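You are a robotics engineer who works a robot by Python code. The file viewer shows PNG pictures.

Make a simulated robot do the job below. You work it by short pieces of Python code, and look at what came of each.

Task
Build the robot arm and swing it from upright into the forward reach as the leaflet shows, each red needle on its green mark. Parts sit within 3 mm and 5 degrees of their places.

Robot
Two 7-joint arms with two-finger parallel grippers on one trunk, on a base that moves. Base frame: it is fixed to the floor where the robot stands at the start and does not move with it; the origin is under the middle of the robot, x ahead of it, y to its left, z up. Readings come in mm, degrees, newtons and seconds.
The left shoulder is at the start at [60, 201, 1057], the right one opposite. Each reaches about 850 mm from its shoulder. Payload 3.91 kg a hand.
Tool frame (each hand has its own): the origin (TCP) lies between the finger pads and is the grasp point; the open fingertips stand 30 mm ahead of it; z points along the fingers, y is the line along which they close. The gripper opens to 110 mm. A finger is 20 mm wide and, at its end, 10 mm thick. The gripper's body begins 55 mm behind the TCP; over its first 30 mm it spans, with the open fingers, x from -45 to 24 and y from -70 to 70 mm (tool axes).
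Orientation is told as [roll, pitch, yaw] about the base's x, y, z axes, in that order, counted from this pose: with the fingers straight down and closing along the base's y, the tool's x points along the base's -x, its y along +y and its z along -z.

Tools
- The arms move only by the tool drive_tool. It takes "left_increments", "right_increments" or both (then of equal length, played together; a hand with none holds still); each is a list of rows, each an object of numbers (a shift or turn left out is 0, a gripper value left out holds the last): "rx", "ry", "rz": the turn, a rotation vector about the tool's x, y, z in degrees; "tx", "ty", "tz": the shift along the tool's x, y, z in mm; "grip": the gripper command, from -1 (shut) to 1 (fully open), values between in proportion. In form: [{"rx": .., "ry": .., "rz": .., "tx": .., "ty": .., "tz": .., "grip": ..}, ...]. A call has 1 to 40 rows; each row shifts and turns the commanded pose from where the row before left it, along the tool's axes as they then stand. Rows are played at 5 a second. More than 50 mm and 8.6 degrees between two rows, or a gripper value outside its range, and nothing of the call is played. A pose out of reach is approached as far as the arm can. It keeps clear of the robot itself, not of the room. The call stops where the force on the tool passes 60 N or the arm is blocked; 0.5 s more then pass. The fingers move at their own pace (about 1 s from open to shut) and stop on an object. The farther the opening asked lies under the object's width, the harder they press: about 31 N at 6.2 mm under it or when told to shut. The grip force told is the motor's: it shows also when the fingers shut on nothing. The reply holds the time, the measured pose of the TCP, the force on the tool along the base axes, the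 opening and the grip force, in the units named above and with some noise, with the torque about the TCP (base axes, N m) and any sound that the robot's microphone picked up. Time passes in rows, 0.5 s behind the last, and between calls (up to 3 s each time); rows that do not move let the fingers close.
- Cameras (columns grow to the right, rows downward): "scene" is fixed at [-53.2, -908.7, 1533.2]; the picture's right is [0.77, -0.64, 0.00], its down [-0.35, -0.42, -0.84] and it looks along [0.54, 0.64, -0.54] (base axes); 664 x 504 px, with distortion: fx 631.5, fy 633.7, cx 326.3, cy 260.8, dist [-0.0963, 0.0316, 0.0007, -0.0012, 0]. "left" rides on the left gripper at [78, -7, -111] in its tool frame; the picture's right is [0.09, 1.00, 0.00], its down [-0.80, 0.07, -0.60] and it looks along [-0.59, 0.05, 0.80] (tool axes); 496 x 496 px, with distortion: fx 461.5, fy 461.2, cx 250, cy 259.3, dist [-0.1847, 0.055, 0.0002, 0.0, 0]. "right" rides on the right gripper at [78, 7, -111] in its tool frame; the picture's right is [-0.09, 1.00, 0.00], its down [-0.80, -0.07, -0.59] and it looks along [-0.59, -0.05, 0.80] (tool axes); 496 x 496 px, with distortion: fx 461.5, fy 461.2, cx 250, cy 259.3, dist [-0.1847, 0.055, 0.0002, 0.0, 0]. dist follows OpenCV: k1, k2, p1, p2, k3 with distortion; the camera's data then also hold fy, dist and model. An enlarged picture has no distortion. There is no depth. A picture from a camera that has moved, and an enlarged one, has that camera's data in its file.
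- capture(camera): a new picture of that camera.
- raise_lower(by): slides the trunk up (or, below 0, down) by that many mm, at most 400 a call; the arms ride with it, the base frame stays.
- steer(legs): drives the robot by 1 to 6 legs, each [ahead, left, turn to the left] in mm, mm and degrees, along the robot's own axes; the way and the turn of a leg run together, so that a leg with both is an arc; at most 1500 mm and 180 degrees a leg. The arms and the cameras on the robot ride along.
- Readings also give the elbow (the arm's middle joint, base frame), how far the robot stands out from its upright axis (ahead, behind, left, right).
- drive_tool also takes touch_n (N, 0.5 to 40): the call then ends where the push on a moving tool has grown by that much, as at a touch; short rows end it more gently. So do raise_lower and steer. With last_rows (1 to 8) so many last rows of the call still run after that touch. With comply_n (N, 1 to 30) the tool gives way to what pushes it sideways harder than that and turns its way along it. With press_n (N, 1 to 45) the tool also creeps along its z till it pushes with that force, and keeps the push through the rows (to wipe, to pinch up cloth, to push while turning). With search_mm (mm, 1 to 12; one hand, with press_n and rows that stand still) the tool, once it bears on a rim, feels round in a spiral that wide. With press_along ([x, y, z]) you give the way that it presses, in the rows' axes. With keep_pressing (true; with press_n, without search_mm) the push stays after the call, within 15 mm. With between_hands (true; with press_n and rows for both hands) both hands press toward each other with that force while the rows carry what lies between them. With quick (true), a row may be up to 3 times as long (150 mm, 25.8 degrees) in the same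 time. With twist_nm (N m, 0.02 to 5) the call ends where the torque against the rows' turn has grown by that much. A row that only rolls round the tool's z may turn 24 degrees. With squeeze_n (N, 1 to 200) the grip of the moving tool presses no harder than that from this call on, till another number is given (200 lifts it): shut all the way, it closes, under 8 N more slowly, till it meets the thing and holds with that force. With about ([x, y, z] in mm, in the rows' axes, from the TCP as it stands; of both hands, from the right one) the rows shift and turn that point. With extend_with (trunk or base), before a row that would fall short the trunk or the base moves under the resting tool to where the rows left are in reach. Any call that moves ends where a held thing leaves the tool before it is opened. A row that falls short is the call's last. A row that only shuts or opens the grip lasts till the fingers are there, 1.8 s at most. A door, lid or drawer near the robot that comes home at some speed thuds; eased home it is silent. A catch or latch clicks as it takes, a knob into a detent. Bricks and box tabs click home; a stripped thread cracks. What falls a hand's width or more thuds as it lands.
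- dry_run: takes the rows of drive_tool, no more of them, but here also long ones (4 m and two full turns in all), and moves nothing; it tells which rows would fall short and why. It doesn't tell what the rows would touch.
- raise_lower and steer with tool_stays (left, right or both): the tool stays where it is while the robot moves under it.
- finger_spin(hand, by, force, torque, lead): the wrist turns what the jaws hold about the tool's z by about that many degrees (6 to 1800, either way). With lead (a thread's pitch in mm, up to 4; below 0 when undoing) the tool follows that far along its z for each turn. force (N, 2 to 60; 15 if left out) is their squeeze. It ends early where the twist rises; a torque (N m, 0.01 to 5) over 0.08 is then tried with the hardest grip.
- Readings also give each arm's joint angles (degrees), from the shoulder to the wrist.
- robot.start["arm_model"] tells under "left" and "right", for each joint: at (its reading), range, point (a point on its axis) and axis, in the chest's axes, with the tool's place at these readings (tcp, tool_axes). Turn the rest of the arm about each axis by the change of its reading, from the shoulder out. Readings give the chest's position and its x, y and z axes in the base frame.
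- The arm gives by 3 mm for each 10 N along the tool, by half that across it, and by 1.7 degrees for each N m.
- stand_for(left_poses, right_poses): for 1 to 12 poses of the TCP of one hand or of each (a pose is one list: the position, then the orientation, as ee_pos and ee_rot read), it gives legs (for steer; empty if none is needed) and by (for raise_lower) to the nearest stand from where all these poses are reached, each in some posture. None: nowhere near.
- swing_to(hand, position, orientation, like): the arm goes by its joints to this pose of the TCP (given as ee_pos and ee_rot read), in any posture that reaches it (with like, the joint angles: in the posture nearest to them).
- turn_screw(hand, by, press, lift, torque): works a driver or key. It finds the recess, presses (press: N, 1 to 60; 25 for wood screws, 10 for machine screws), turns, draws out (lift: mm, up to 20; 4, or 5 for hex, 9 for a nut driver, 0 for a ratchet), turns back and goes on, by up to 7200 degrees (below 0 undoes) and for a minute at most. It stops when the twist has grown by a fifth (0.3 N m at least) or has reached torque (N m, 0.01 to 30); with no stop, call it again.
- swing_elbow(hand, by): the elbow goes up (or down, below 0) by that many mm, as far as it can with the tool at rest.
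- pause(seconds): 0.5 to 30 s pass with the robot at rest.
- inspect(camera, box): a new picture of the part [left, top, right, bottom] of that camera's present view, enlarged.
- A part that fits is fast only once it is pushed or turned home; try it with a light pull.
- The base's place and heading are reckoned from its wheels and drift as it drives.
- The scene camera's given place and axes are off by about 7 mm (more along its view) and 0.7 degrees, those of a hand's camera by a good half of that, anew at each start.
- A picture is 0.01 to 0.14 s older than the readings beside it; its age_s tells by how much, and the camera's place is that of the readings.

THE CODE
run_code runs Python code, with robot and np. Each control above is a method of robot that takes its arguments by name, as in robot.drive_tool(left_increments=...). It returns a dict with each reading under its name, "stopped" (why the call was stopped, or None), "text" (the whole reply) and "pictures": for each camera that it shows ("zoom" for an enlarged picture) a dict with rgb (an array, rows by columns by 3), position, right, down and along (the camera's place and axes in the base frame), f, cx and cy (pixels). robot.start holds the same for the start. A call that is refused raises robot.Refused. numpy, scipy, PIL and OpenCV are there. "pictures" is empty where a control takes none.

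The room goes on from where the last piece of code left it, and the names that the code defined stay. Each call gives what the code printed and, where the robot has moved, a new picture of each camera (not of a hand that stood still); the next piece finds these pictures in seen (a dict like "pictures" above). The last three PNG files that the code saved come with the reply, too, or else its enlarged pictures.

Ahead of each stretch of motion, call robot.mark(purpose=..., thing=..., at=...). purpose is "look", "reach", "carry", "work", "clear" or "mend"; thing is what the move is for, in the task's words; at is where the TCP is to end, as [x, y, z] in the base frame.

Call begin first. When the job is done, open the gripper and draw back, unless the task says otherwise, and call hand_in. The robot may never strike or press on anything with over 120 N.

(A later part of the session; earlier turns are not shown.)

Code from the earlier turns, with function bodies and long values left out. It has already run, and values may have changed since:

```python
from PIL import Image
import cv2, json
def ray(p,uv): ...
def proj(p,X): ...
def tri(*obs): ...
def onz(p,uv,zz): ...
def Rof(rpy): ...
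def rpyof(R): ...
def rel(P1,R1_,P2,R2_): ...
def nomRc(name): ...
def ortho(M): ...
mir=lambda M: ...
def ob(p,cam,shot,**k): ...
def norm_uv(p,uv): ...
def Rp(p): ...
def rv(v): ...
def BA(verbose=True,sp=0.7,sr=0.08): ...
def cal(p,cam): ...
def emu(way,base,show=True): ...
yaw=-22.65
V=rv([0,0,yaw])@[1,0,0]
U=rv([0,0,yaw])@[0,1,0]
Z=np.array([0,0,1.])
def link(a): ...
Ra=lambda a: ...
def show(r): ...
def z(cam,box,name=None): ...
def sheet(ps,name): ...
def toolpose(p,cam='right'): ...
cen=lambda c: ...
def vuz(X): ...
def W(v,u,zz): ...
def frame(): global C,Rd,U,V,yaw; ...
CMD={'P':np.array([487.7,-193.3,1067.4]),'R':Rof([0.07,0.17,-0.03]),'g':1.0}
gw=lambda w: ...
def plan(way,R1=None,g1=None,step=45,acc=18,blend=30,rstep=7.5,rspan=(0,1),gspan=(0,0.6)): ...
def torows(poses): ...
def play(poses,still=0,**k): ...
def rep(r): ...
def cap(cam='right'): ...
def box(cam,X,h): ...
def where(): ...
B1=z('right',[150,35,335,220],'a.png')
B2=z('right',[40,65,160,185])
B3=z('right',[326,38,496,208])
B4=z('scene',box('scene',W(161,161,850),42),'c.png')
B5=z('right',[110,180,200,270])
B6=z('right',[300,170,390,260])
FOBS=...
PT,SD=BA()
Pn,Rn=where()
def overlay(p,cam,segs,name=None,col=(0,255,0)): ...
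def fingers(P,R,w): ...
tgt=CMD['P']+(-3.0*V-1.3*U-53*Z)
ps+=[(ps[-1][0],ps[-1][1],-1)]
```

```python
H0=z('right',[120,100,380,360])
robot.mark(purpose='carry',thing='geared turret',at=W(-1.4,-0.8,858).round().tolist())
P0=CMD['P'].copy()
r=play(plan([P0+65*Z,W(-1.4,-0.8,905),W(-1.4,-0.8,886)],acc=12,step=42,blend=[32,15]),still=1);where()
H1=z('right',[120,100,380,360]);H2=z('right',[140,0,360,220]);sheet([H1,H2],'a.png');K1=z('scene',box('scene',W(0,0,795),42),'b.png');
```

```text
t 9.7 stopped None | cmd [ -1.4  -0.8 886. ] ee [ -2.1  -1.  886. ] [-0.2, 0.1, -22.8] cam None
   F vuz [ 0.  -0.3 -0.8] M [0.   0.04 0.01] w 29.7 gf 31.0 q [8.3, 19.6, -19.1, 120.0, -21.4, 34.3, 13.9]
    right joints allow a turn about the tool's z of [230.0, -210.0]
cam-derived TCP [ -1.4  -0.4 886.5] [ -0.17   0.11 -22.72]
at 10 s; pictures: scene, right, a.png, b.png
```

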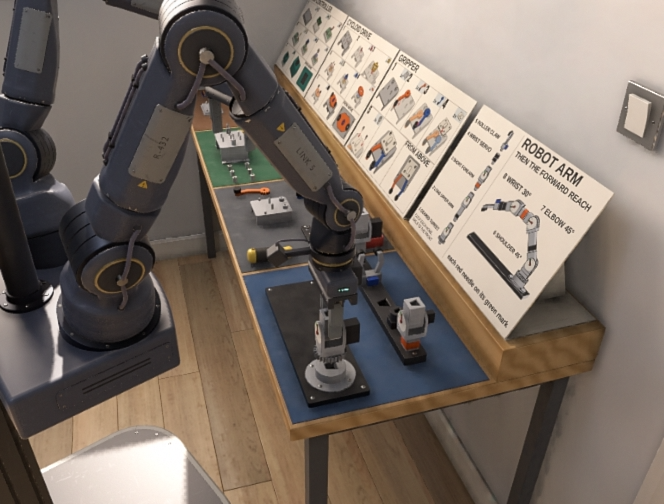

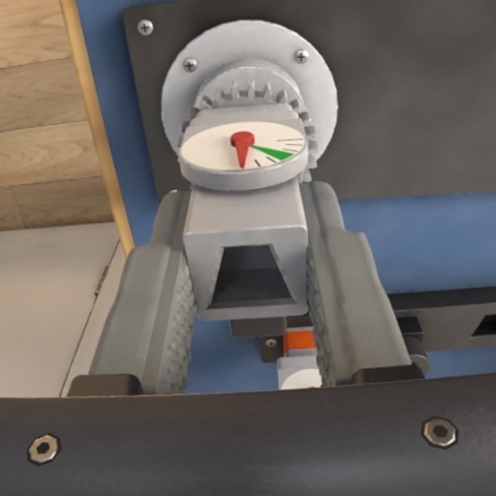

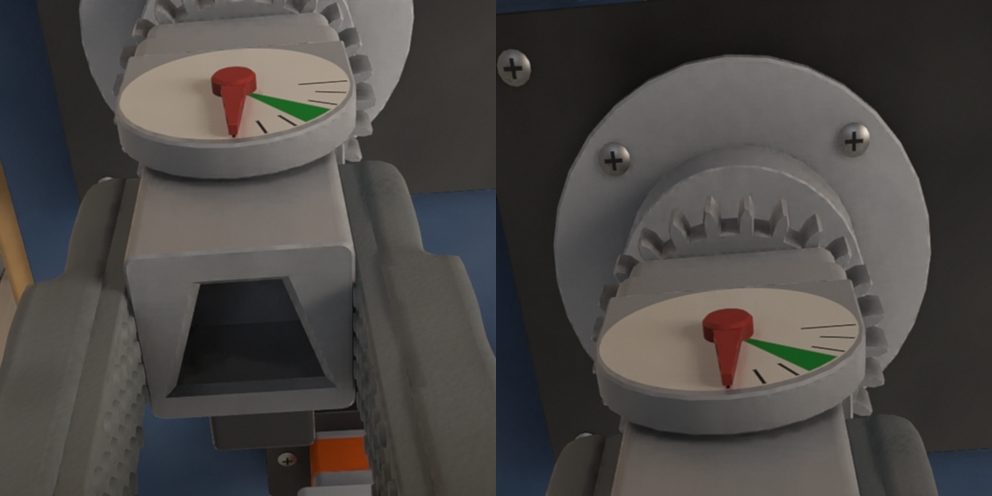

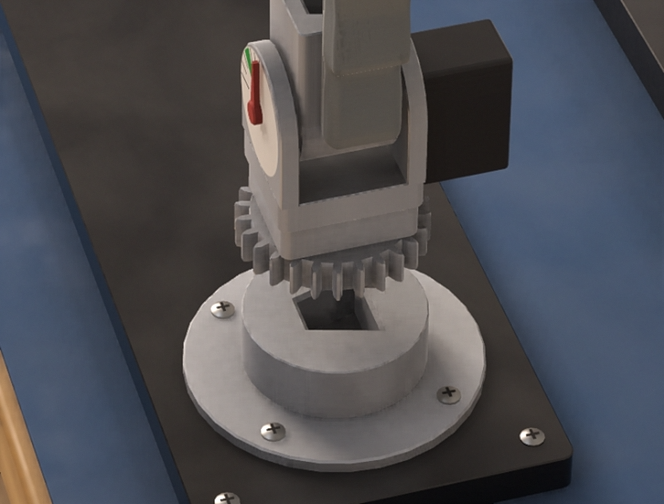

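```python
ob(H0,'right',3,t1=(193,282),t2=(289,276),t3=(339,386),t4=(167,396),Tn=(234,73))
ob(H2,'right',4,pRF=(513-496,68),fRF=(614-496,161),fLF=(853-496,141));ob(H1,'right',4,rR=(287,461))
PT,SD=BA();frame()
for c in ['s','t','T','u','U','g','F','w','cd']: print(c,cen(c),vuz(cen(c)),SD[c[0]+'1'])
Pg,Rg=toolpose(H0);Pn,Rn=where();print('cmd',vuz(CMD['P']))
peg=Rg.T@(cen('t')-Z*104-Pg);print('peg in tool',peg,'now',vuz(Pn+Rn@peg))
circ=lambda c,rad,a=V,b=U:[c+rad*(np.cos(t)*a+np.sin(t)*b) for t in np.linspace(0,2*np.pi,60)]
pegc=[Pn+Rn@Rg.T@(cen('t')+(PT['s'+i]-cen('s'))*0.86-Z*104-Pg) for i in '12341']
overlay(K1,'scene',[[PT['s'+i] for i in '12341'],pegc,circ(Pn+Rn@Rg.T@(PT['Tn']-Pg),3,U,Z)],'a.png')
z('scene',box('scene',W(0,0,778),16),'b.png');
```

```text
scene [-2.03  12.241  7.078 -0.471 -0.035 -0.575] +- [3.157 3.285 3.509 0.136 0.152 0.175]
right [-1.185 -5.987 16.972  0.044  0.642 -0.398] +- [0.398 1.231 1.631 0.139 0.143 0.1  ]
left [ 5.656  1.986  0.719  0.084 -0.27  -0.215] +- [0.88  1.332 1.653 0.231 0.274 0.133]
finger [28.555  9.392] epoch [ 1.743  0.104 -0.049] rms 0.5756041516750439
('left', 0) [ 0.023 -0.143 -0.003 -0.014  0.001 -0.015]
('right', 0) [ 0.01   0.145 -0.002 -0.022 -0.02   0.016]
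('right', 1) [ 0.028 -0.193  0.143  0.007  0.01   0.037]
('right', 2) [-0.747  0.272  0.139  0.024  0.016 -0.024]
('right', 3) [ 0.912 -0.341 -0.393 -0.01  -0.013  0.001]
('right', 4) [-0.124  0.279  0.187  0.01  -0.002 -0.004]
big ('right', 1, 't4', (179, 396)) [-2.037  1.048]
big ('right', 0, 't3', (170, 371)) [1.456 2.066]
fing res [-0.677 -0.504 -0.461  2.413  1.105  0.196  0.329 -1.807  0.124  0.595 -0.215 -0.348 -0.082  0.093  0.294 -0.29   1.416 -0.869  0.737 -0.866 -2.039  0.38
 -0.942  2.198]
yaw -22.77747101856474 C [ 469.075 -294.864    0.   ]
s [ 469.075 -294.864  775.94 ] [  0.     0.   775.94] [0.617 0.705 2.328]
t [ 678.463 -209.406  845.309] [159.974 159.859 845.309] [0.797 0.511 2.202]
T [ 678.41  -209.671  845.486] [160.027 159.594 845.486] [0.943 0.573 2.253]
u [738.58  -66.651 885.319] [160.134 314.756 885.319] [1.442 0.853 2.34 ]
U [737.882 -67.073 885.712] [159.654 314.097 885.712] [1.405 0.83  2.338]
g [ 626.334 -333.953  857.534] [160.128  24.843 857.534] [0.818 0.712 2.203]
F [ 625.763 -333.912  857.947] [159.586  24.66  857.947] [0.9   0.758 2.206]
w [ 651.696 -274.134  792.017] [160.354  89.816 792.017] [0.783 0.655 2.235]
cd [ 709.069 -136.455  828.198] [159.949 238.97  828.198] [0.976 0.595 2.334]
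cam-derived TCP [ -1.   -0.6 886.5] [ -0.17   0.11 -22.72]
cmd [ -0.956  -1.015 886.   ]
peg in tool [ -0.652  -0.084 101.403] now [ -0.537  -0.957 785.074]
at 10 s; pictures: a.png, b.png
```

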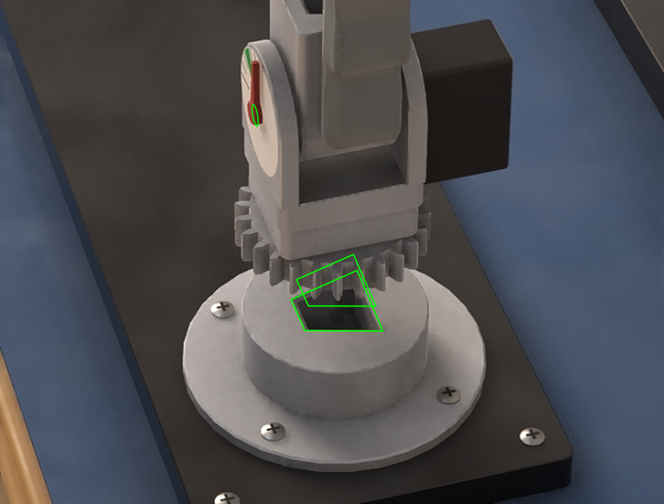

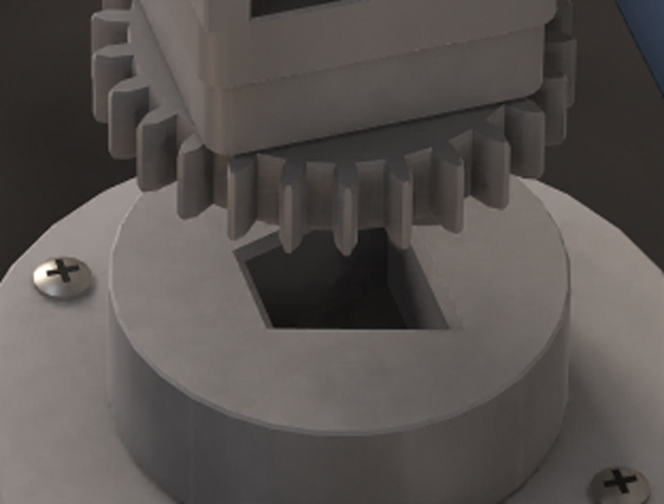

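```python
P0=CMD['P']+1.0*V+0.7*U
r=play(plan([P0-6*Z,P0-29*Z],acc=5,step=5,blend=2),touch_n=8);where();print(r['text'][:300])
z('scene',box('scene',W(0,0,795),42),'b.png');
```

```text
t 11.4 stopped None | cmd [  0.   -0.3 857. ] ee [ -1.5   0.4 859.4] [-0.2, 0.0, -22.8] cam None
   F vuz [-0.8  0.2  3.4] M [-0.01  0.1   0.02] w 29.7 gf 31.2 q [9.9, 24.3, -19.3, 120.2, -21.4, 29.0, 13.9]
    right joints allow a turn about the tool's z of [230.0, -220.0]
cam-derived TCP [ -1.4   0.7 858.5] [ -0.19   0.11 -22.75]
clock: 11.4
left_ee_pos: [561.3, 127.1, 1054.4]
left_ee_rot: [0.0, 0.1, 0.0]
left_contact_force: [-0.8, -0.6, 0.0]
left_wrist_torque: [-0.02, -0.02, 0.02]
left_grip_width: 110.4
left_grasp_force: 0.0
left_joint angles: [-32.2, 27.6, -6.7, 92.2, -15.8, 70.1, 32.7]
left_elbow: [312.4, 287.7, 1364.5]
r
at 11 s; pictures: scene, right, b.png
```

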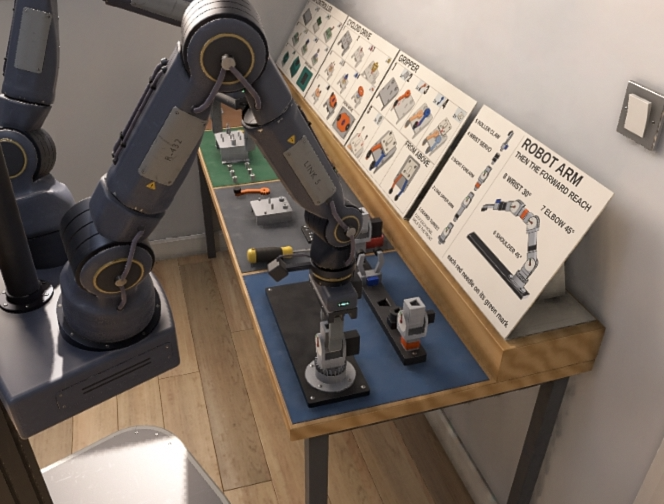

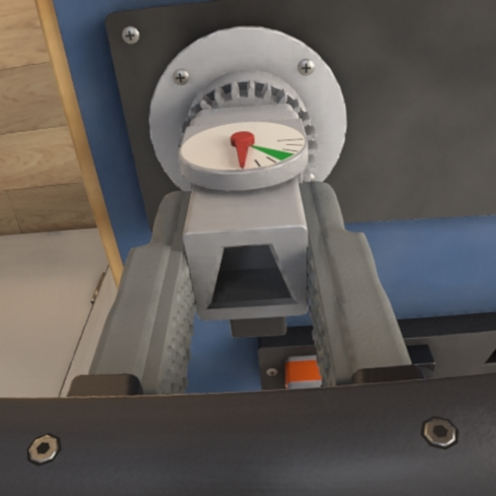

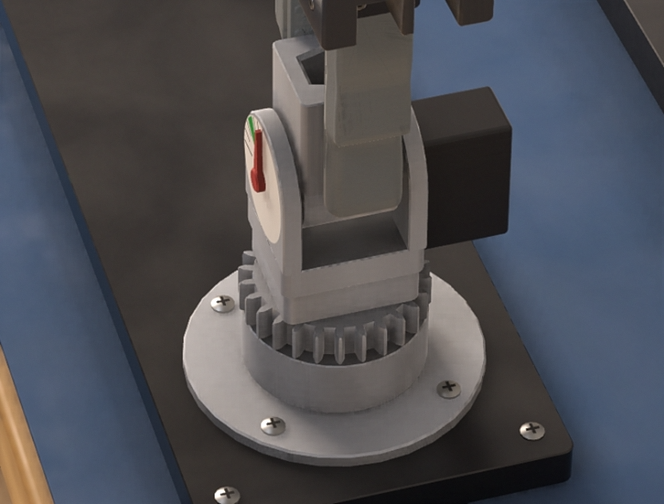

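```python
robot.mark(purpose='work',thing='geared turret',at=W(-1,0,856).round().tolist())
r=robot.drive_tool(right_increments=[{}]*4,press_n=20);rep(r);where()
def sound(r): print([l for l in r['text'].split('\n') if not l.startswith(('left','right_ee','right_j','right_el','chest','stands','robot x','trunk','right joints'))])
sound(r)
z('scene',box('scene',W(0,0,795),42),'b.png');
```

```text
t 12.4 stopped None | cmd [  0.   -0.3 857. ] ee [ -0.4   0.1 857.7] [-0.2, 0.1, -22.8] cam None
   F vuz [-2.6 -2.7 20.8] M [-0.01  0.15  0.02] w 29.7 gf 31.0 q [10.1, 24.7, -19.2, 119.9, -21.2, 29.1, 13.7]
    right_mean force [-1.5, -1.48, 14.89]
    right joints allow a turn about the tool's z of [230.0, -220.0]
    heard snap
cam-derived TCP [ -0.3  -0.7 858.1] [ -0.21   0.15 -22.78]
['clock: 12.4', 'right_contact_force: [-3.4, -1.5, 20.8]', 'right_mean force: [-1.5, -1.48, 14.89]', 'right_wrist_torque: [0.05, 0.14, 0.02]', 'right_grip_width: 29.7', 'right_grasp_force: 31.0', 'heard: snap']
at 12 s; pictures: scene, b.png
```

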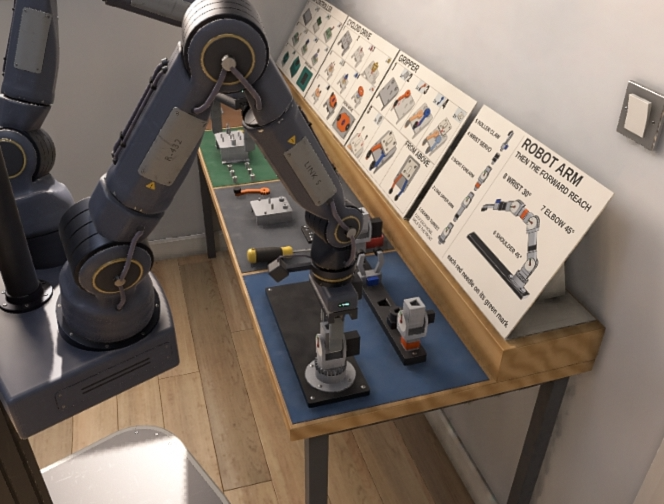

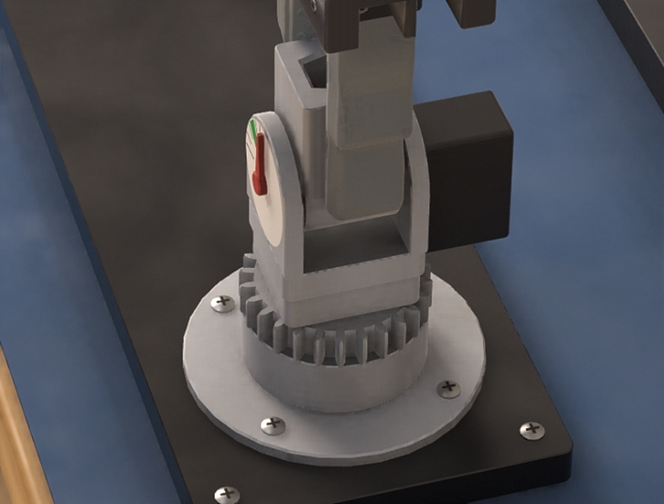

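```python
r=robot.drive_tool(right_increments=[{'tz':-2},{},{}]);rep(r);where()
```

```text
t 13.1 stopped None | cmd [  0.   -0.3 857. ] ee [ -0.4   0.1 857.7] [-0.2, 0.1, -22.8] cam None
   F vuz [-2.2 -1.5 14.6] M [-0.01  0.12  0.  ] w 29.7 gf 30.9 q [10.1, 24.6, -19.2, 119.9, -21.2, 29.1, 13.7]
    right_mean force [-2.42, -0.45, 13.84]
    right joints allow a turn about the tool's z of [230.0, -220.0]
cam-derived TCP [ -0.3  -0.7 858.1] [ -0.21   0.15 -22.78]
at 13 s; pictures: scene
```

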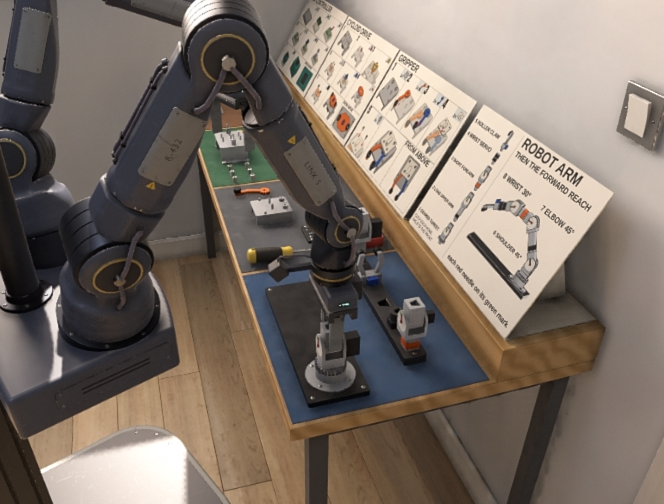

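```python
r=robot.drive_tool(right_increments=[{'tz':-4},{'tz':-2.2},{},{}]);rep(r);where()
J0=z('right',[120,100,380,360]);J1=z('right',[120,0,380,260]);sheet([J0,J1],'a.png')
```

```text
t 14.0 stopped None | cmd [  0.   -0.3 857. ] ee [ -0.4   0.1 857.7] [-0.2, 0.1, -22.8] cam None
   F vuz [-0.4 -0.1 -5.3] M [-0.02  0.05  0.03] w 29.7 gf 30.7 q [9.9, 24.4, -19.3, 120.2, -21.3, 29.0, 13.8]
    right_mean force [0.09, -0.01, -4.31]
    right joints allow a turn about the tool's z of [230.0, -220.0]
cam-derived TCP [ -0.3  -0.8 858.1] [ -0.2    0.15 -22.78]
at 14 s; pictures: scene, a.png
```

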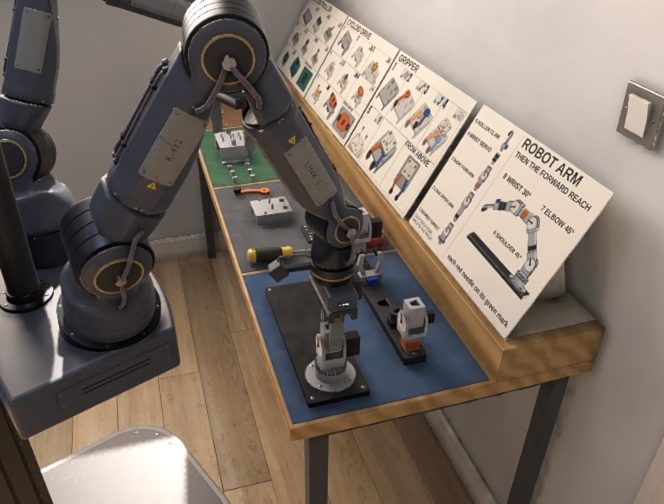

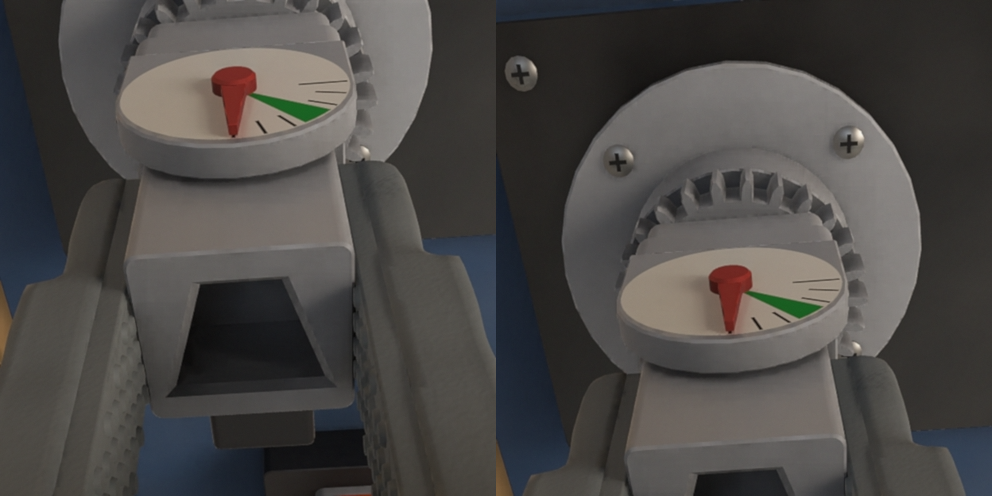

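```python
CMD['P']=CMD['P'].copy();CMD['P'][2]=859.0
robot.mark(purpose='clear',thing='geared turret',at=W(0,0,858).round().tolist())
r=play([(CMD['P']-1.2*Z,CMD['R'],gw(56)),(CMD['P']-1.2*Z,CMD['R'],gw(56))])
robot.mark(purpose='reach',thing='long upper arm',at=W(159.5,314,882.5).round().tolist())
r=play(plan([W(0,-0.3,945),W(159.5,313.9,958),W(159.5,313.9,882.5)],acc=14,step=46,blend=[45,40]),still=1);where()
E0=z('right',[120,100,380,360],'a.png');z('scene',box('scene',W(161,315,860),42),'b.png');
```

```text
t 14.6 stopped None | cmd [  0.   -0.3 857.8] ee [ -0.3   0.2 858.2] [-0.2, 0.1, -22.8] cam None
   F vuz [-0.3 -0.2  0. ] M [0.01 0.03 0.  ] w 55.4 gf 0.1 q [10.0, 24.4, -19.3, 120.1, -21.3, 29.1, 13.7]
    right joints allow a turn about the tool's z of [230.0, -220.0]
t 17.9 stopped None | cmd [159.5 313.9 882.5] ee [159.2 314.3 884.5] [-0.2, 0.0, -22.8] cam None
   F vuz [ 0.2 -0.3  0.5] M [ 0.01 -0.01 -0.02] w 55.4 gf 0.0 q [-12.8, 60.7, -9.0, 60.9, -13.8, 62.4, 37.8]
    right joints allow a turn about the tool's z of [160.0, -230.0]
cam-derived TCP [159.4 314.6 883.9] [ -0.17   0.1  -22.79]
at 18 s; pictures: scene, right, a.png, b.png
```

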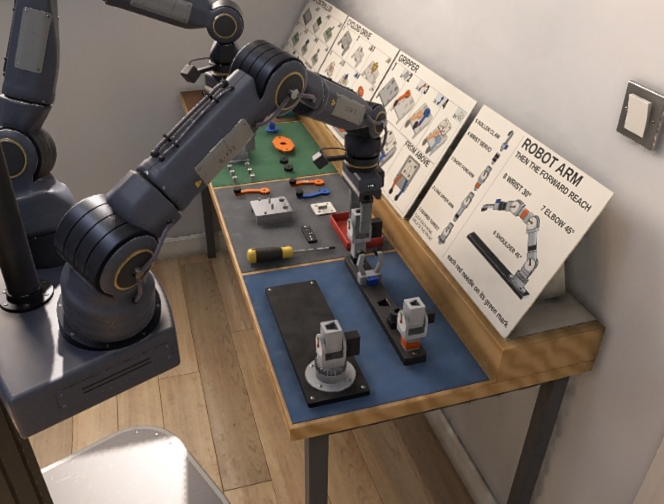

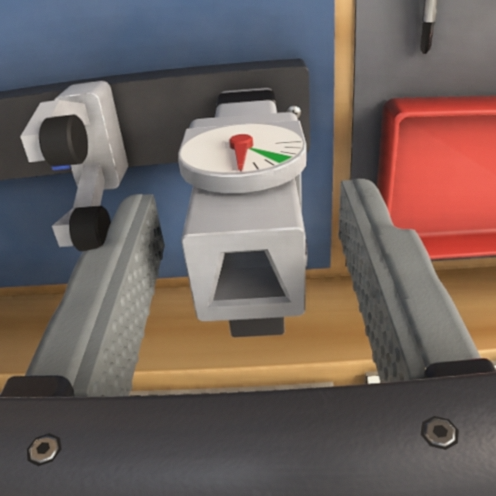

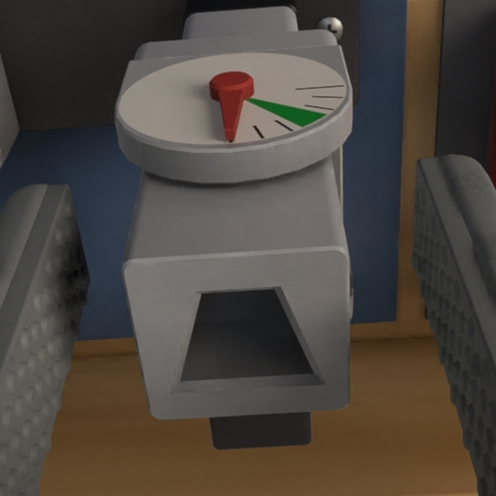

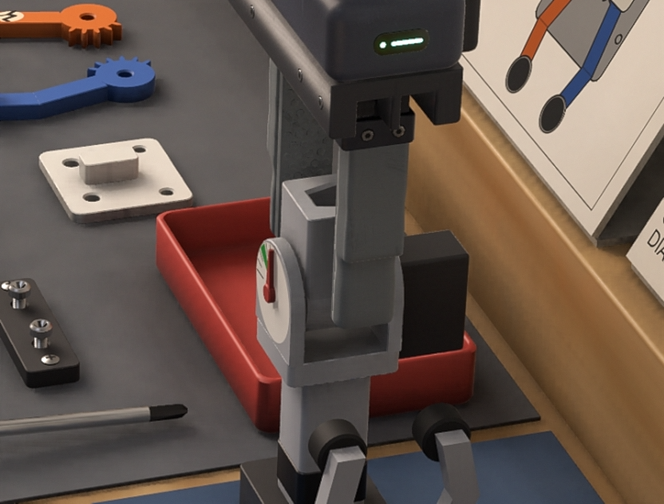

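```python
P1=CMD['P']+0.4*V-0.5*U
r=play([(P1,CMD['R'],gw(40)),(P1,CMD['R'],-1)],still=1);where()
E1=z('right',[120,100,380,360])
assert 26<r['right_grip_width']<32
robot.mark(purpose='carry',thing='long upper arm',at=W(0,0,984).round().tolist())
r=play(plan([P1+85*Z,W(30,60,1030),W(0,-0.3,1030),W(0,-0.3,1007)],acc=12,step=44,blend=[55,40,16]),still=1);where()
E2=z('right',[120,100,380,360]);E3=z('right',[150,0,350,200]);sheet([E1,E2,E3],'a.png');K2=z('scene',box('scene',W(0,0,865),24),'b.png');
```

```text
t 19.3 stopped None | cmd [159.9 313.4 882.5] ee [159.6 314.4 884.7] [-0.3, 0.1, -22.8] cam None
   F vuz [-0.6  0.1 -0.4] M [-0.04 -0.02 -0.02] w 29.5 gf 31.1 q [-12.7, 60.8, -9.0, 60.6, -13.8, 62.7, 37.7]
    right_mean force [-0.29, 0.06, -0.09]
    right joints allow a turn about the tool's z of [160.0, -230.0]
cam-derived TCP [159.4 315.8 883.3] [ -0.26   0.14 -22.79]
t 22.5 stopped None | cmd [  -0.    -0.3 1007. ] ee [  -0.5   -1.3 1006.6] [-0.2, 0.2, -22.8] cam None
   F vuz [ 0.6 -0.3 -0.5] M [-0.03 -0.   -0.01] w 29.5 gf 31.2 q [-1.2, 3.7, -19.5, 112.8, -21.1, 59.1, 14.9]
    right joints allow a turn about the tool's z of [160.0, -180.0]
cam-derived TCP [  -0.5   -0.8 1006.5] [ -0.17   0.28 -22.85]
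at 23 s; pictures: scene, right, a.png, b.png
```

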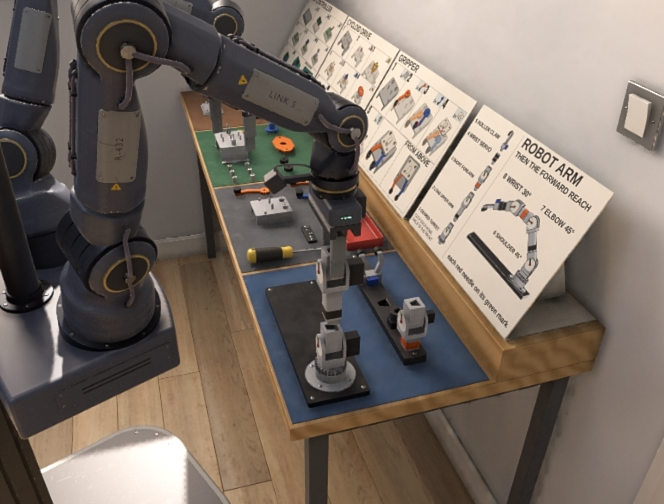

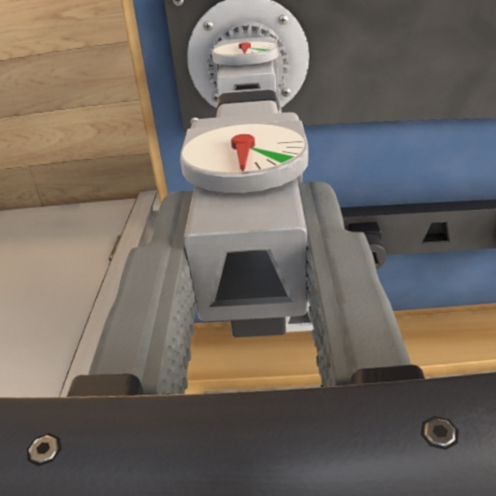

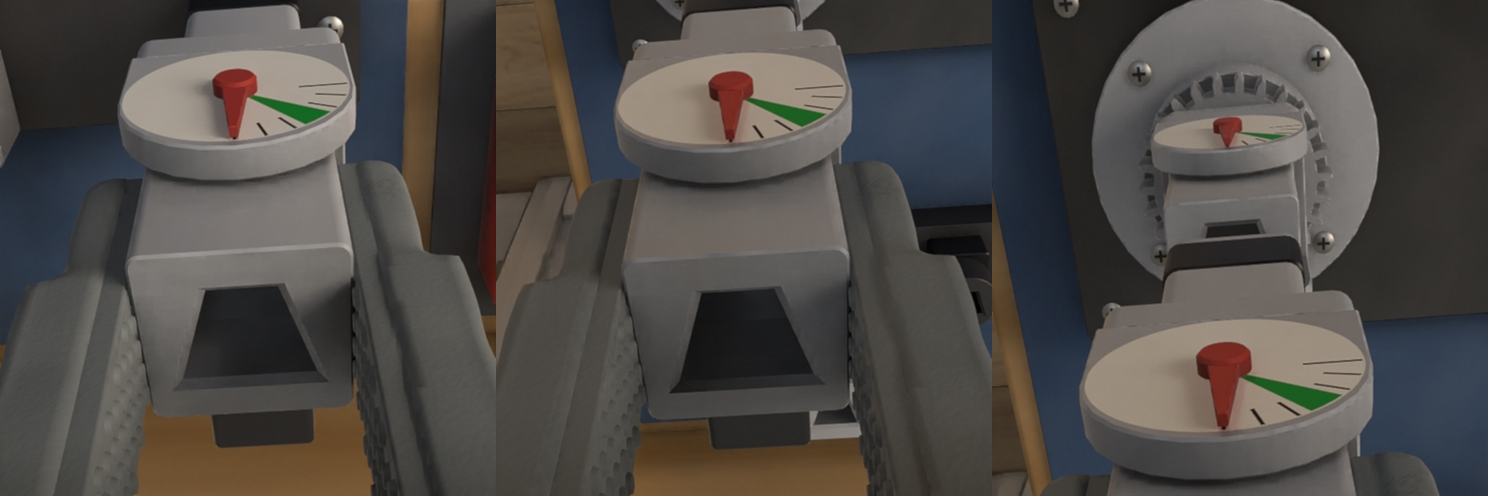

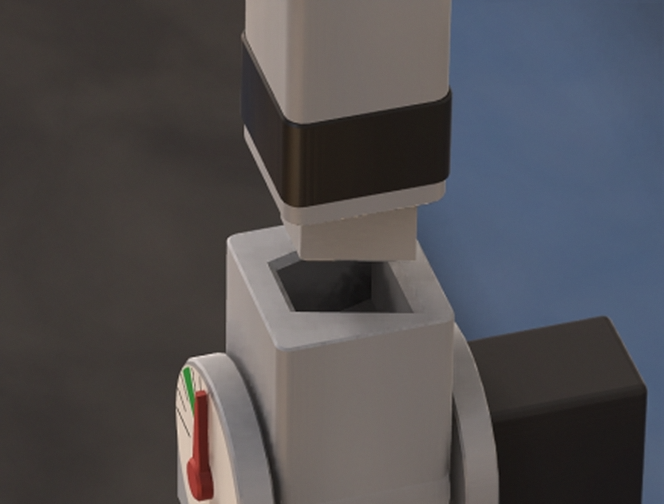

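```python
q=cal(E3,'right')
print('socket front',vuz(onz(q,(1203-992,223),861.3)),vuz(onz(q,(1264-992,219),861.3)),'block',vuz(onz(q,(1167-992,206),861)),vuz(onz(q,(1299-992,198),861)))
print('shank',vuz(onz(q,(1167-992,250),887)),vuz(onz(q,(1301-992,242),887)))
P0=CMD['P']-0.6*V+0.3*U
r=play(plan([P0-5*Z,P0-24.5*Z],acc=5,step=5,blend=2),touch_n=7);where()
z('scene',box('scene',W(0,0,865),24),'b.png');
```

```text
socket front [ -9.911  -7.787 861.3  ] [ -9.721   5.689 861.3  ] block [-14.012 -15.311 861.   ] [-13.45   13.577 861.   ]
shank [-12.041 -14.107 887.   ] [-11.532  12.672 887.   ]
t 24.4 stopped stopped in row 6 (right hand): the force on the tool changed by as much as was asked; the commanded pose now lies on the row's line, as far along as the tool got | cmd [ -0.6  -0.  982.5] ee [ -2.6   0.2 986.3] [-0.3, 0.0, -22.8] cam None
   F vuz [ 0.   0.4 -0.2] M [-0.19  0.01  0.03] w 29.5 gf 31.3 q [-0.2, 5.8, -20.1, 114.8, -21.1, 54.6, 14.6]
    right joints allow a turn about the tool's z of [160.0, -190.0]
    heard snap
    stopped in row 6 (right hand) the force on the tool changed by as much as was asked; the commanded pose now lies on the row's line, as far along as the tool got
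cam-derived TCP [ -1.5  -0.5 984.7] [ -0.26   0.12 -22.89]
at 24 s; pictures: scene, right, b.png
```

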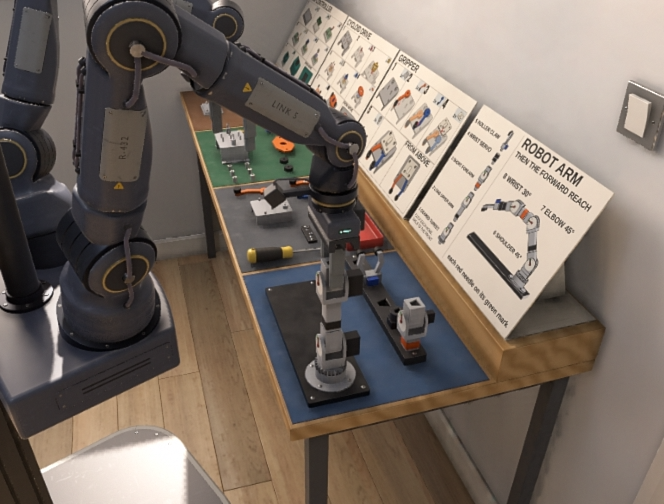

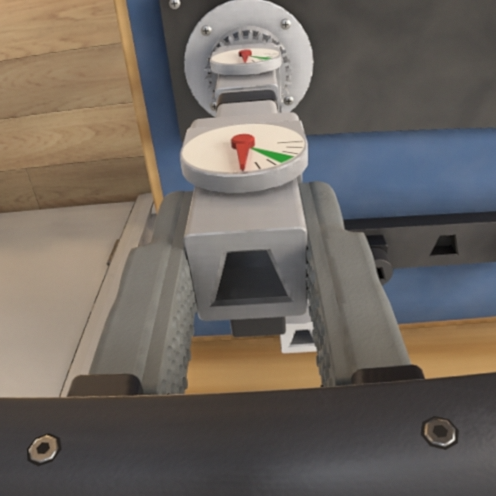

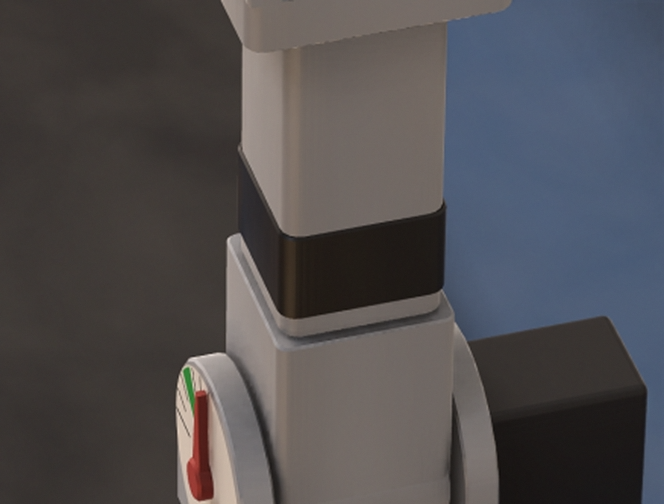

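```python
robot.mark(purpose='work',thing='long upper arm',at=W(-1,0,984).round().tolist())
r=robot.drive_tool(right_increments=[{'tz':3},{'tz':2}]);rep(r)
f=r['right_contact_force'][2];up=(f+6.5)*0.33
r=robot.drive_tool(right_increments=[{'tz':-up*.6},{'tz':-up*.4},{}]);rep(r);where();print(up)
z('scene',box('scene',W(0,0,865),24),'b.png');
```

```text
t 25.1 stopped None | cmd [ -0.6  -0.  982.5] ee [ -2.5   0.2 986.2] [-0.3, 0.1, -22.8] cam None
   F vuz [-0.2 -1.3 13.6] M [-0.17  0.13  0.01] w 29.5 gf 31.2 q [-0.1, 6.1, -20.2, 114.7, -21.0, 54.5, 14.5]
    right joints allow a turn about the tool's z of [160.0, -190.0]
t 25.8 stopped None | cmd [ -0.6  -0.  982.5] ee [ -2.5   0.1 986.3] [-0.2, 0.1, -22.8] cam None
   F vuz [-0.6  0.1 -6.1] M [-0.21 -0.02  0.  ] w 29.5 gf 31.0 q [-0.2, 5.7, -20.1, 114.8, -21.1, 54.7, 14.7]
    right joints allow a turn about the tool's z of [160.0, -190.0]
cam-derived TCP [ -1.4  -0.5 984.7] [ -0.24   0.14 -22.89]
6.633000000000001
at 26 s; pictures: scene, b.png
```

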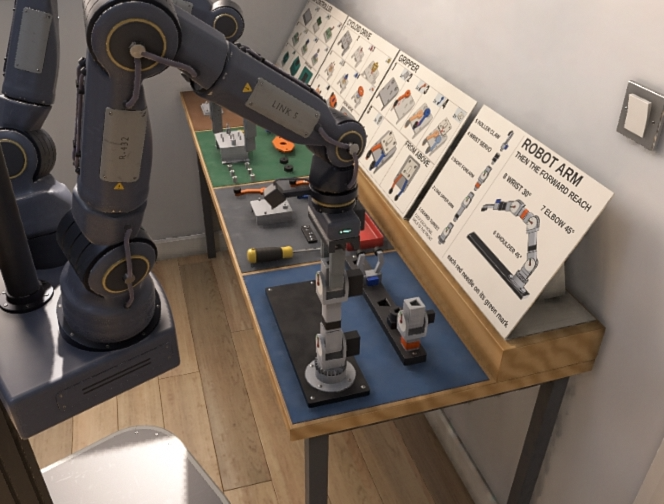

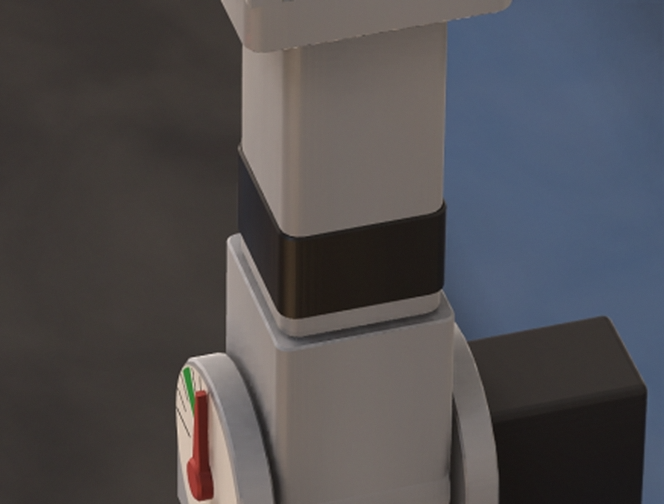

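```python
CMD['P'][2]=986.3
Pn,Rn=where()
K3=z('scene',box('scene',Pn+Rn@[45,0,-100],60))
K4=z('scene',box('scene',W(10,0,955),32),'b.png')
overlay(K3,'scene',[[Pn+Rn@[x,7,zz] for zz in (-80,-160)] for x in (60,80,100,120)]+[[Pn+Rn@[x,7,zz] for x in (60,120)] for zz in (-80,-100,-120,-140,-160)],'a.png');
K5=z('scene',box('scene',Pn+Rn@[78,0,-115],26),'c.png')
```

```text
cam-derived TCP [ -1.4  -0.5 984.7] [ -0.24   0.14 -22.89]
at 26 s; pictures: b.png, a.png, c.png
```

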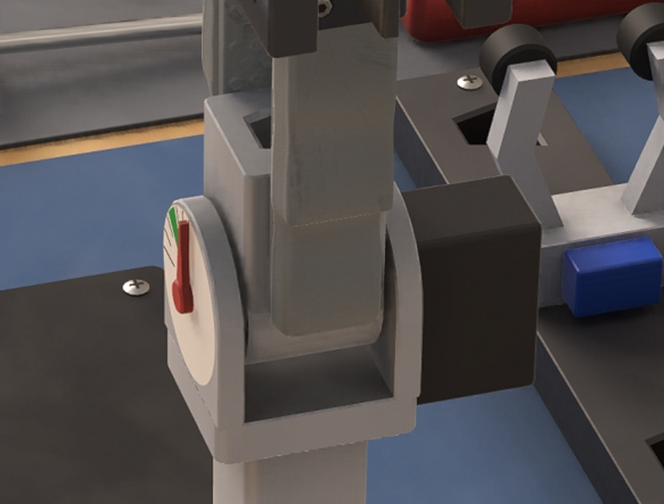

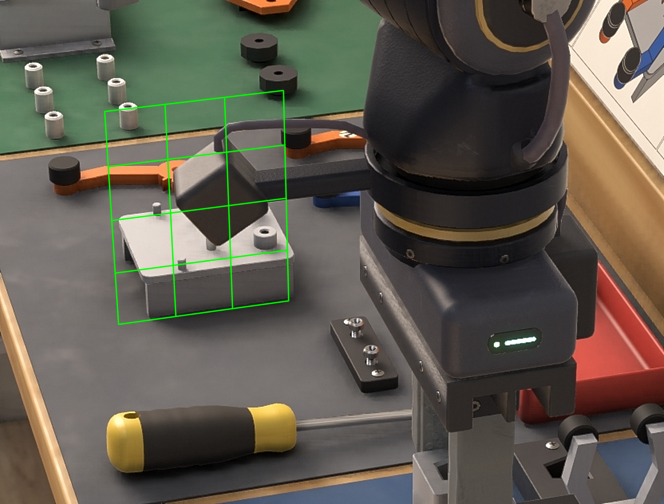

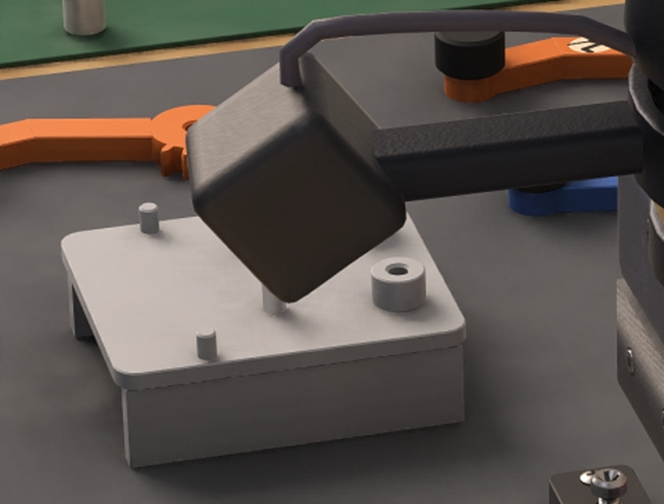

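```python
def onplane(p,uv,n,X0):
    o,d=ray(p,uv);return o+d*((X0-o)@n)/(d@n)
mb=vuz(onplane(cal(K4,'scene'),(541,224),U,W(0,-10,0)));print('motor back',mb);assert mb[0]<50
robot.mark(purpose='clear',thing='long upper arm',at=W(-1,0,985).round().tolist())
r=play([(CMD['P']-1.6*Z,CMD['R'],gw(56))]*2)
robot.mark(purpose='reach',thing='short forearm',at=W(160,24.3,854.7).round().tolist())
r=play(plan([W(-0.6,0,1045),W(160,24.3,1045),W(160,24.3,854.7)],Rof([0.1,-0.1,yaw-0.03]),acc=14,step=46,blend=[35,55]),still=1);where()
E0=z('right',[120,100,380,360],'a.png');z('scene',box('scene',W(100,25,900),70),'b.png');
```

```text
motor back [ 48.793 -10.    962.126]
t 26.7 stopped None | cmd [ -0.6  -0.  984.7] ee [ -2.2   0.4 986.6] [-0.2, 0.1, -22.8] cam None
   F vuz [ 0.7 -1.  -0.1] M [ 0.04 -0.02  0.  ] w 56.5 gf 0.1 q [-0.1, 5.9, -20.1, 114.7, -21.0, 54.7, 14.6]
    right joints allow a turn about the tool's z of [160.0, -190.0]
t 29.7 stopped None | cmd [160.   24.3 854.7] ee [160.   25.3 856.1] [0.1, 0.0, -22.9] cam None
   F vuz [-0.5  0.7  0.3] M [-0.05 -0.02  0.01] w 56.5 gf 0.0 q [11.2, 42.6, -16.8, 84.1, -9.7, 46.7, 6.0]
    right joints allow a turn about the tool's z of [210.0, -210.0]
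cam-derived TCP [160.3  24.3 855.9] [  0.16  -0.07 -22.89]
at 30 s; pictures: scene, right, a.png, b.png
```

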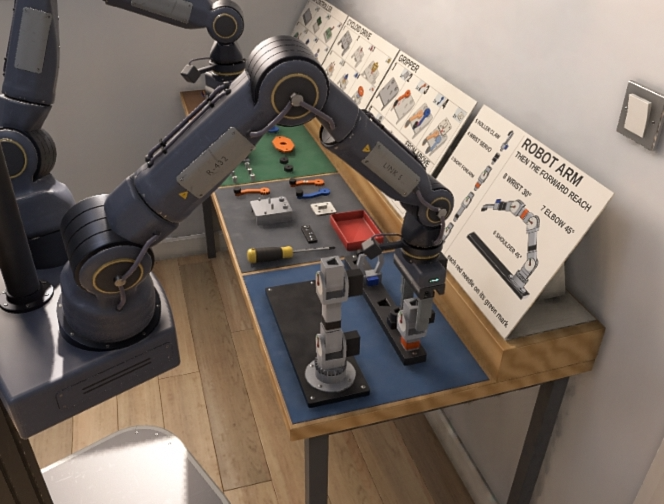

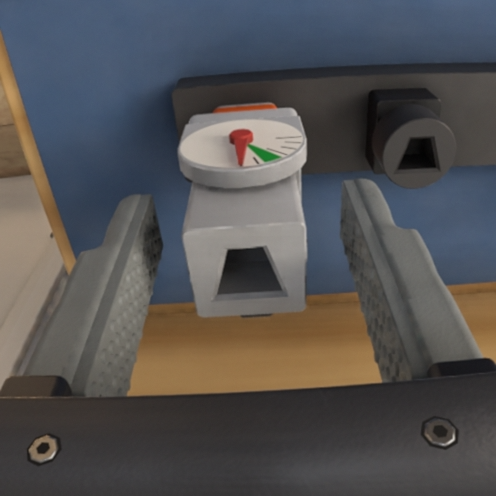

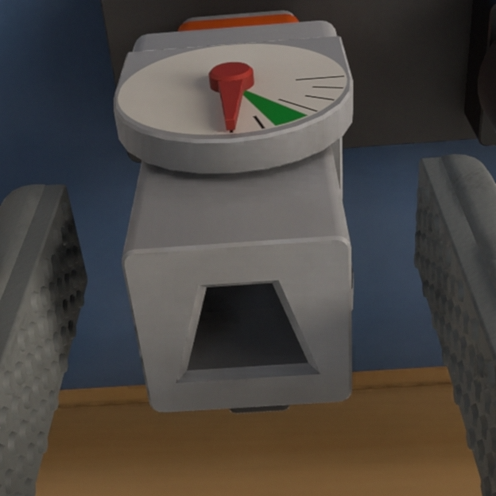

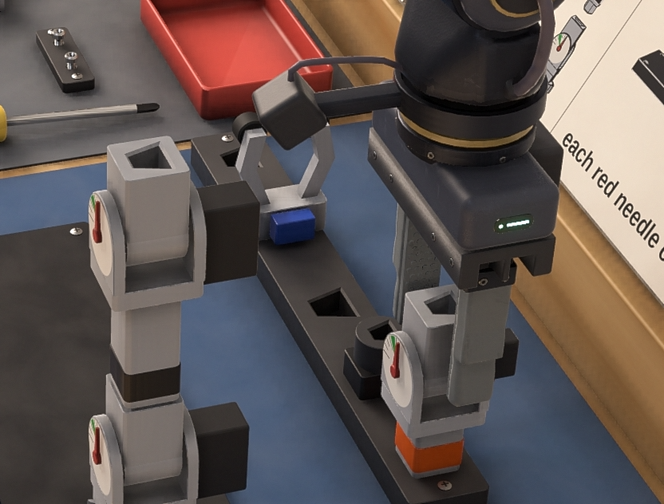

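```python
Q0=z('right',[350,75,475,200])
P1=CMD['P']-0.7*V-0.4*U
r=play([(P1,CMD['R'],gw(40)),(P1,CMD['R'],-1)],still=1);where()
E1=z('right',[120,100,380,360])
assert 26<r['right_grip_width']<32
robot.mark(purpose='carry',thing='short forearm',at=W(-1,0,1083).round().tolist())
r=play(plan([P1+270*Z,W(-0.8,0,1127),W(-0.8,0,1105)],acc=12,step=46,blend=[45,18]),still=1);where()
E2=z('right',[120,100,380,360]);E3=z('right',[150,0,350,200]);sheet([E1,E2,E3],'a.png');K2=z('scene',box('scene',W(0,0,991),28),'b.png');
```

```text
t 31.1 stopped None | cmd [159.3  23.9 854.7] ee [158.9  24.6 856.1] [0.1, 0.1, -22.9] cam None
   F vuz [ 0.1 -0.2  0.5] M [-0.01  0.01  0.01] w 29.2 gf 31.3 q [11.2, 42.6, -16.8, 84.2, -9.7, 46.7, 6.0]
    right_mean force [-0.64, 0.15, 0.27]
    right joints allow a turn about the tool's z of [210.0, -210.0]
cam-derived TCP [159.4  24.5 855.9] [  0.17   0.06 -22.89]
t 34.4 stopped None | cmd [  -0.8    0.  1105. ] ee [  -2.8   -0.3 1106.1] [0.1, 0.1, -22.9] cam None
   F vuz [-0.2 -0.5 -1.3] M [0.   0.   0.01] w 29.2 gf 30.9 q [-5.8, -3.3, -15.9, 101.5, -21.0, 78.6, 16.3]
    right joints allow a turn about the tool's z of [150.0, -190.0]
cam-derived TCP [  -1.6    0.  1106.4] [  0.11   0.05 -22.86]
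at 34 s; pictures: scene, right, a.png, b.png
```

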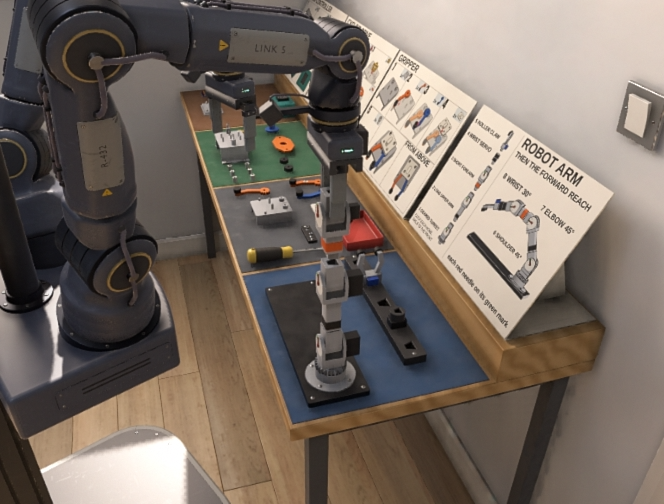

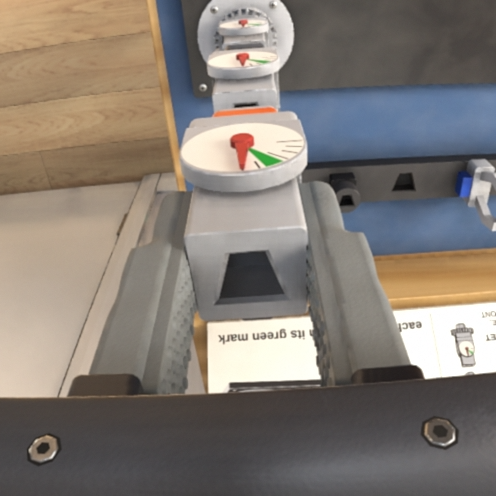

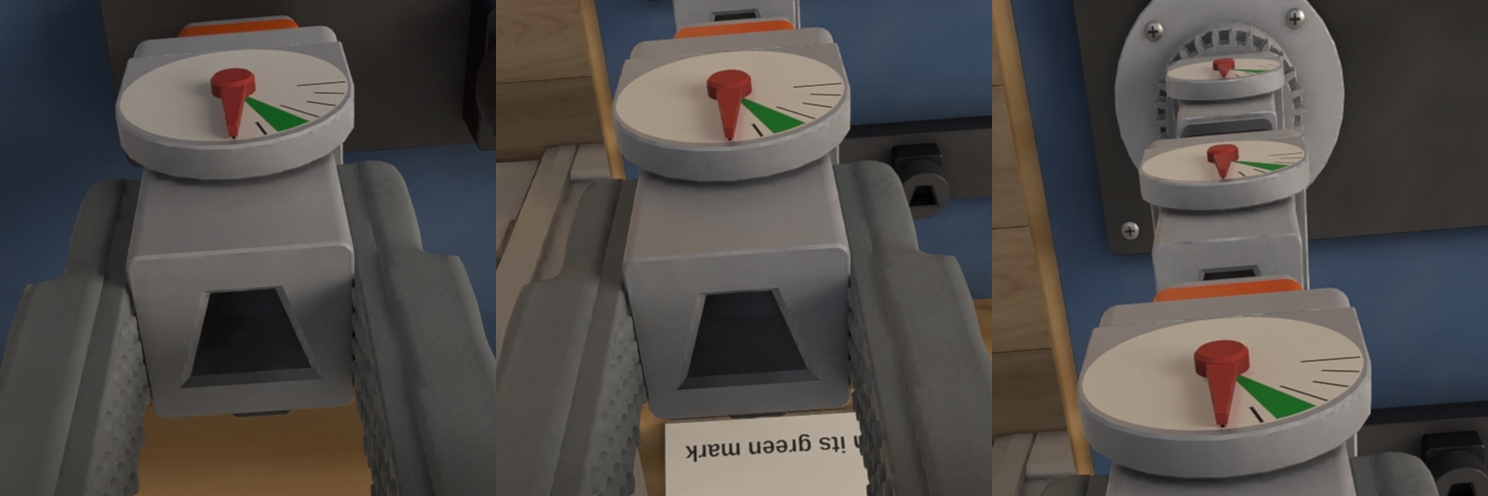

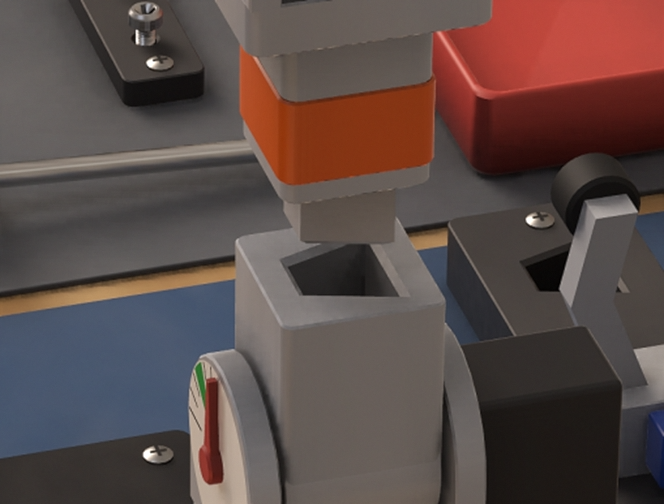

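```python
P0=CMD['P']+0.8*V+0.0*U
r=play(plan([P0-5*Z,P0-25*Z],acc=5,step=5,blend=2),touch_n=7);where()
z('scene',box('scene',W(0,0,991),28),'b.png');
```

```text
t 36.7 stopped stopped in row 7 (right hand): the force on the tool changed by as much as was asked; the commanded pose now lies on the row's line, as far along as the tool got | cmd [   0.    0. 1080.] ee [  -1.1   -0.2 1082.9] [0.2, 0.1, -22.8] cam None
   F vuz [-1.  -0.4 -0.4] M [-0.03  0.04 -0.01] w 29.2 gf 30.7 q [-4.9, -2.0, -16.9, 104.3, -20.9, 74.3, 15.9]
    right joints allow a turn about the tool's z of [150.0, -180.0]
    heard snap
    stopped in row 7 (right hand) the force on the tool changed by as much as was asked; the commanded pose now lies on the row's line, as far along as the tool got
cam-derived TCP [  -0.3    0.1 1083.1] [ -0.03   0.1  -22.78]
at 37 s; pictures: scene, right, b.png
```

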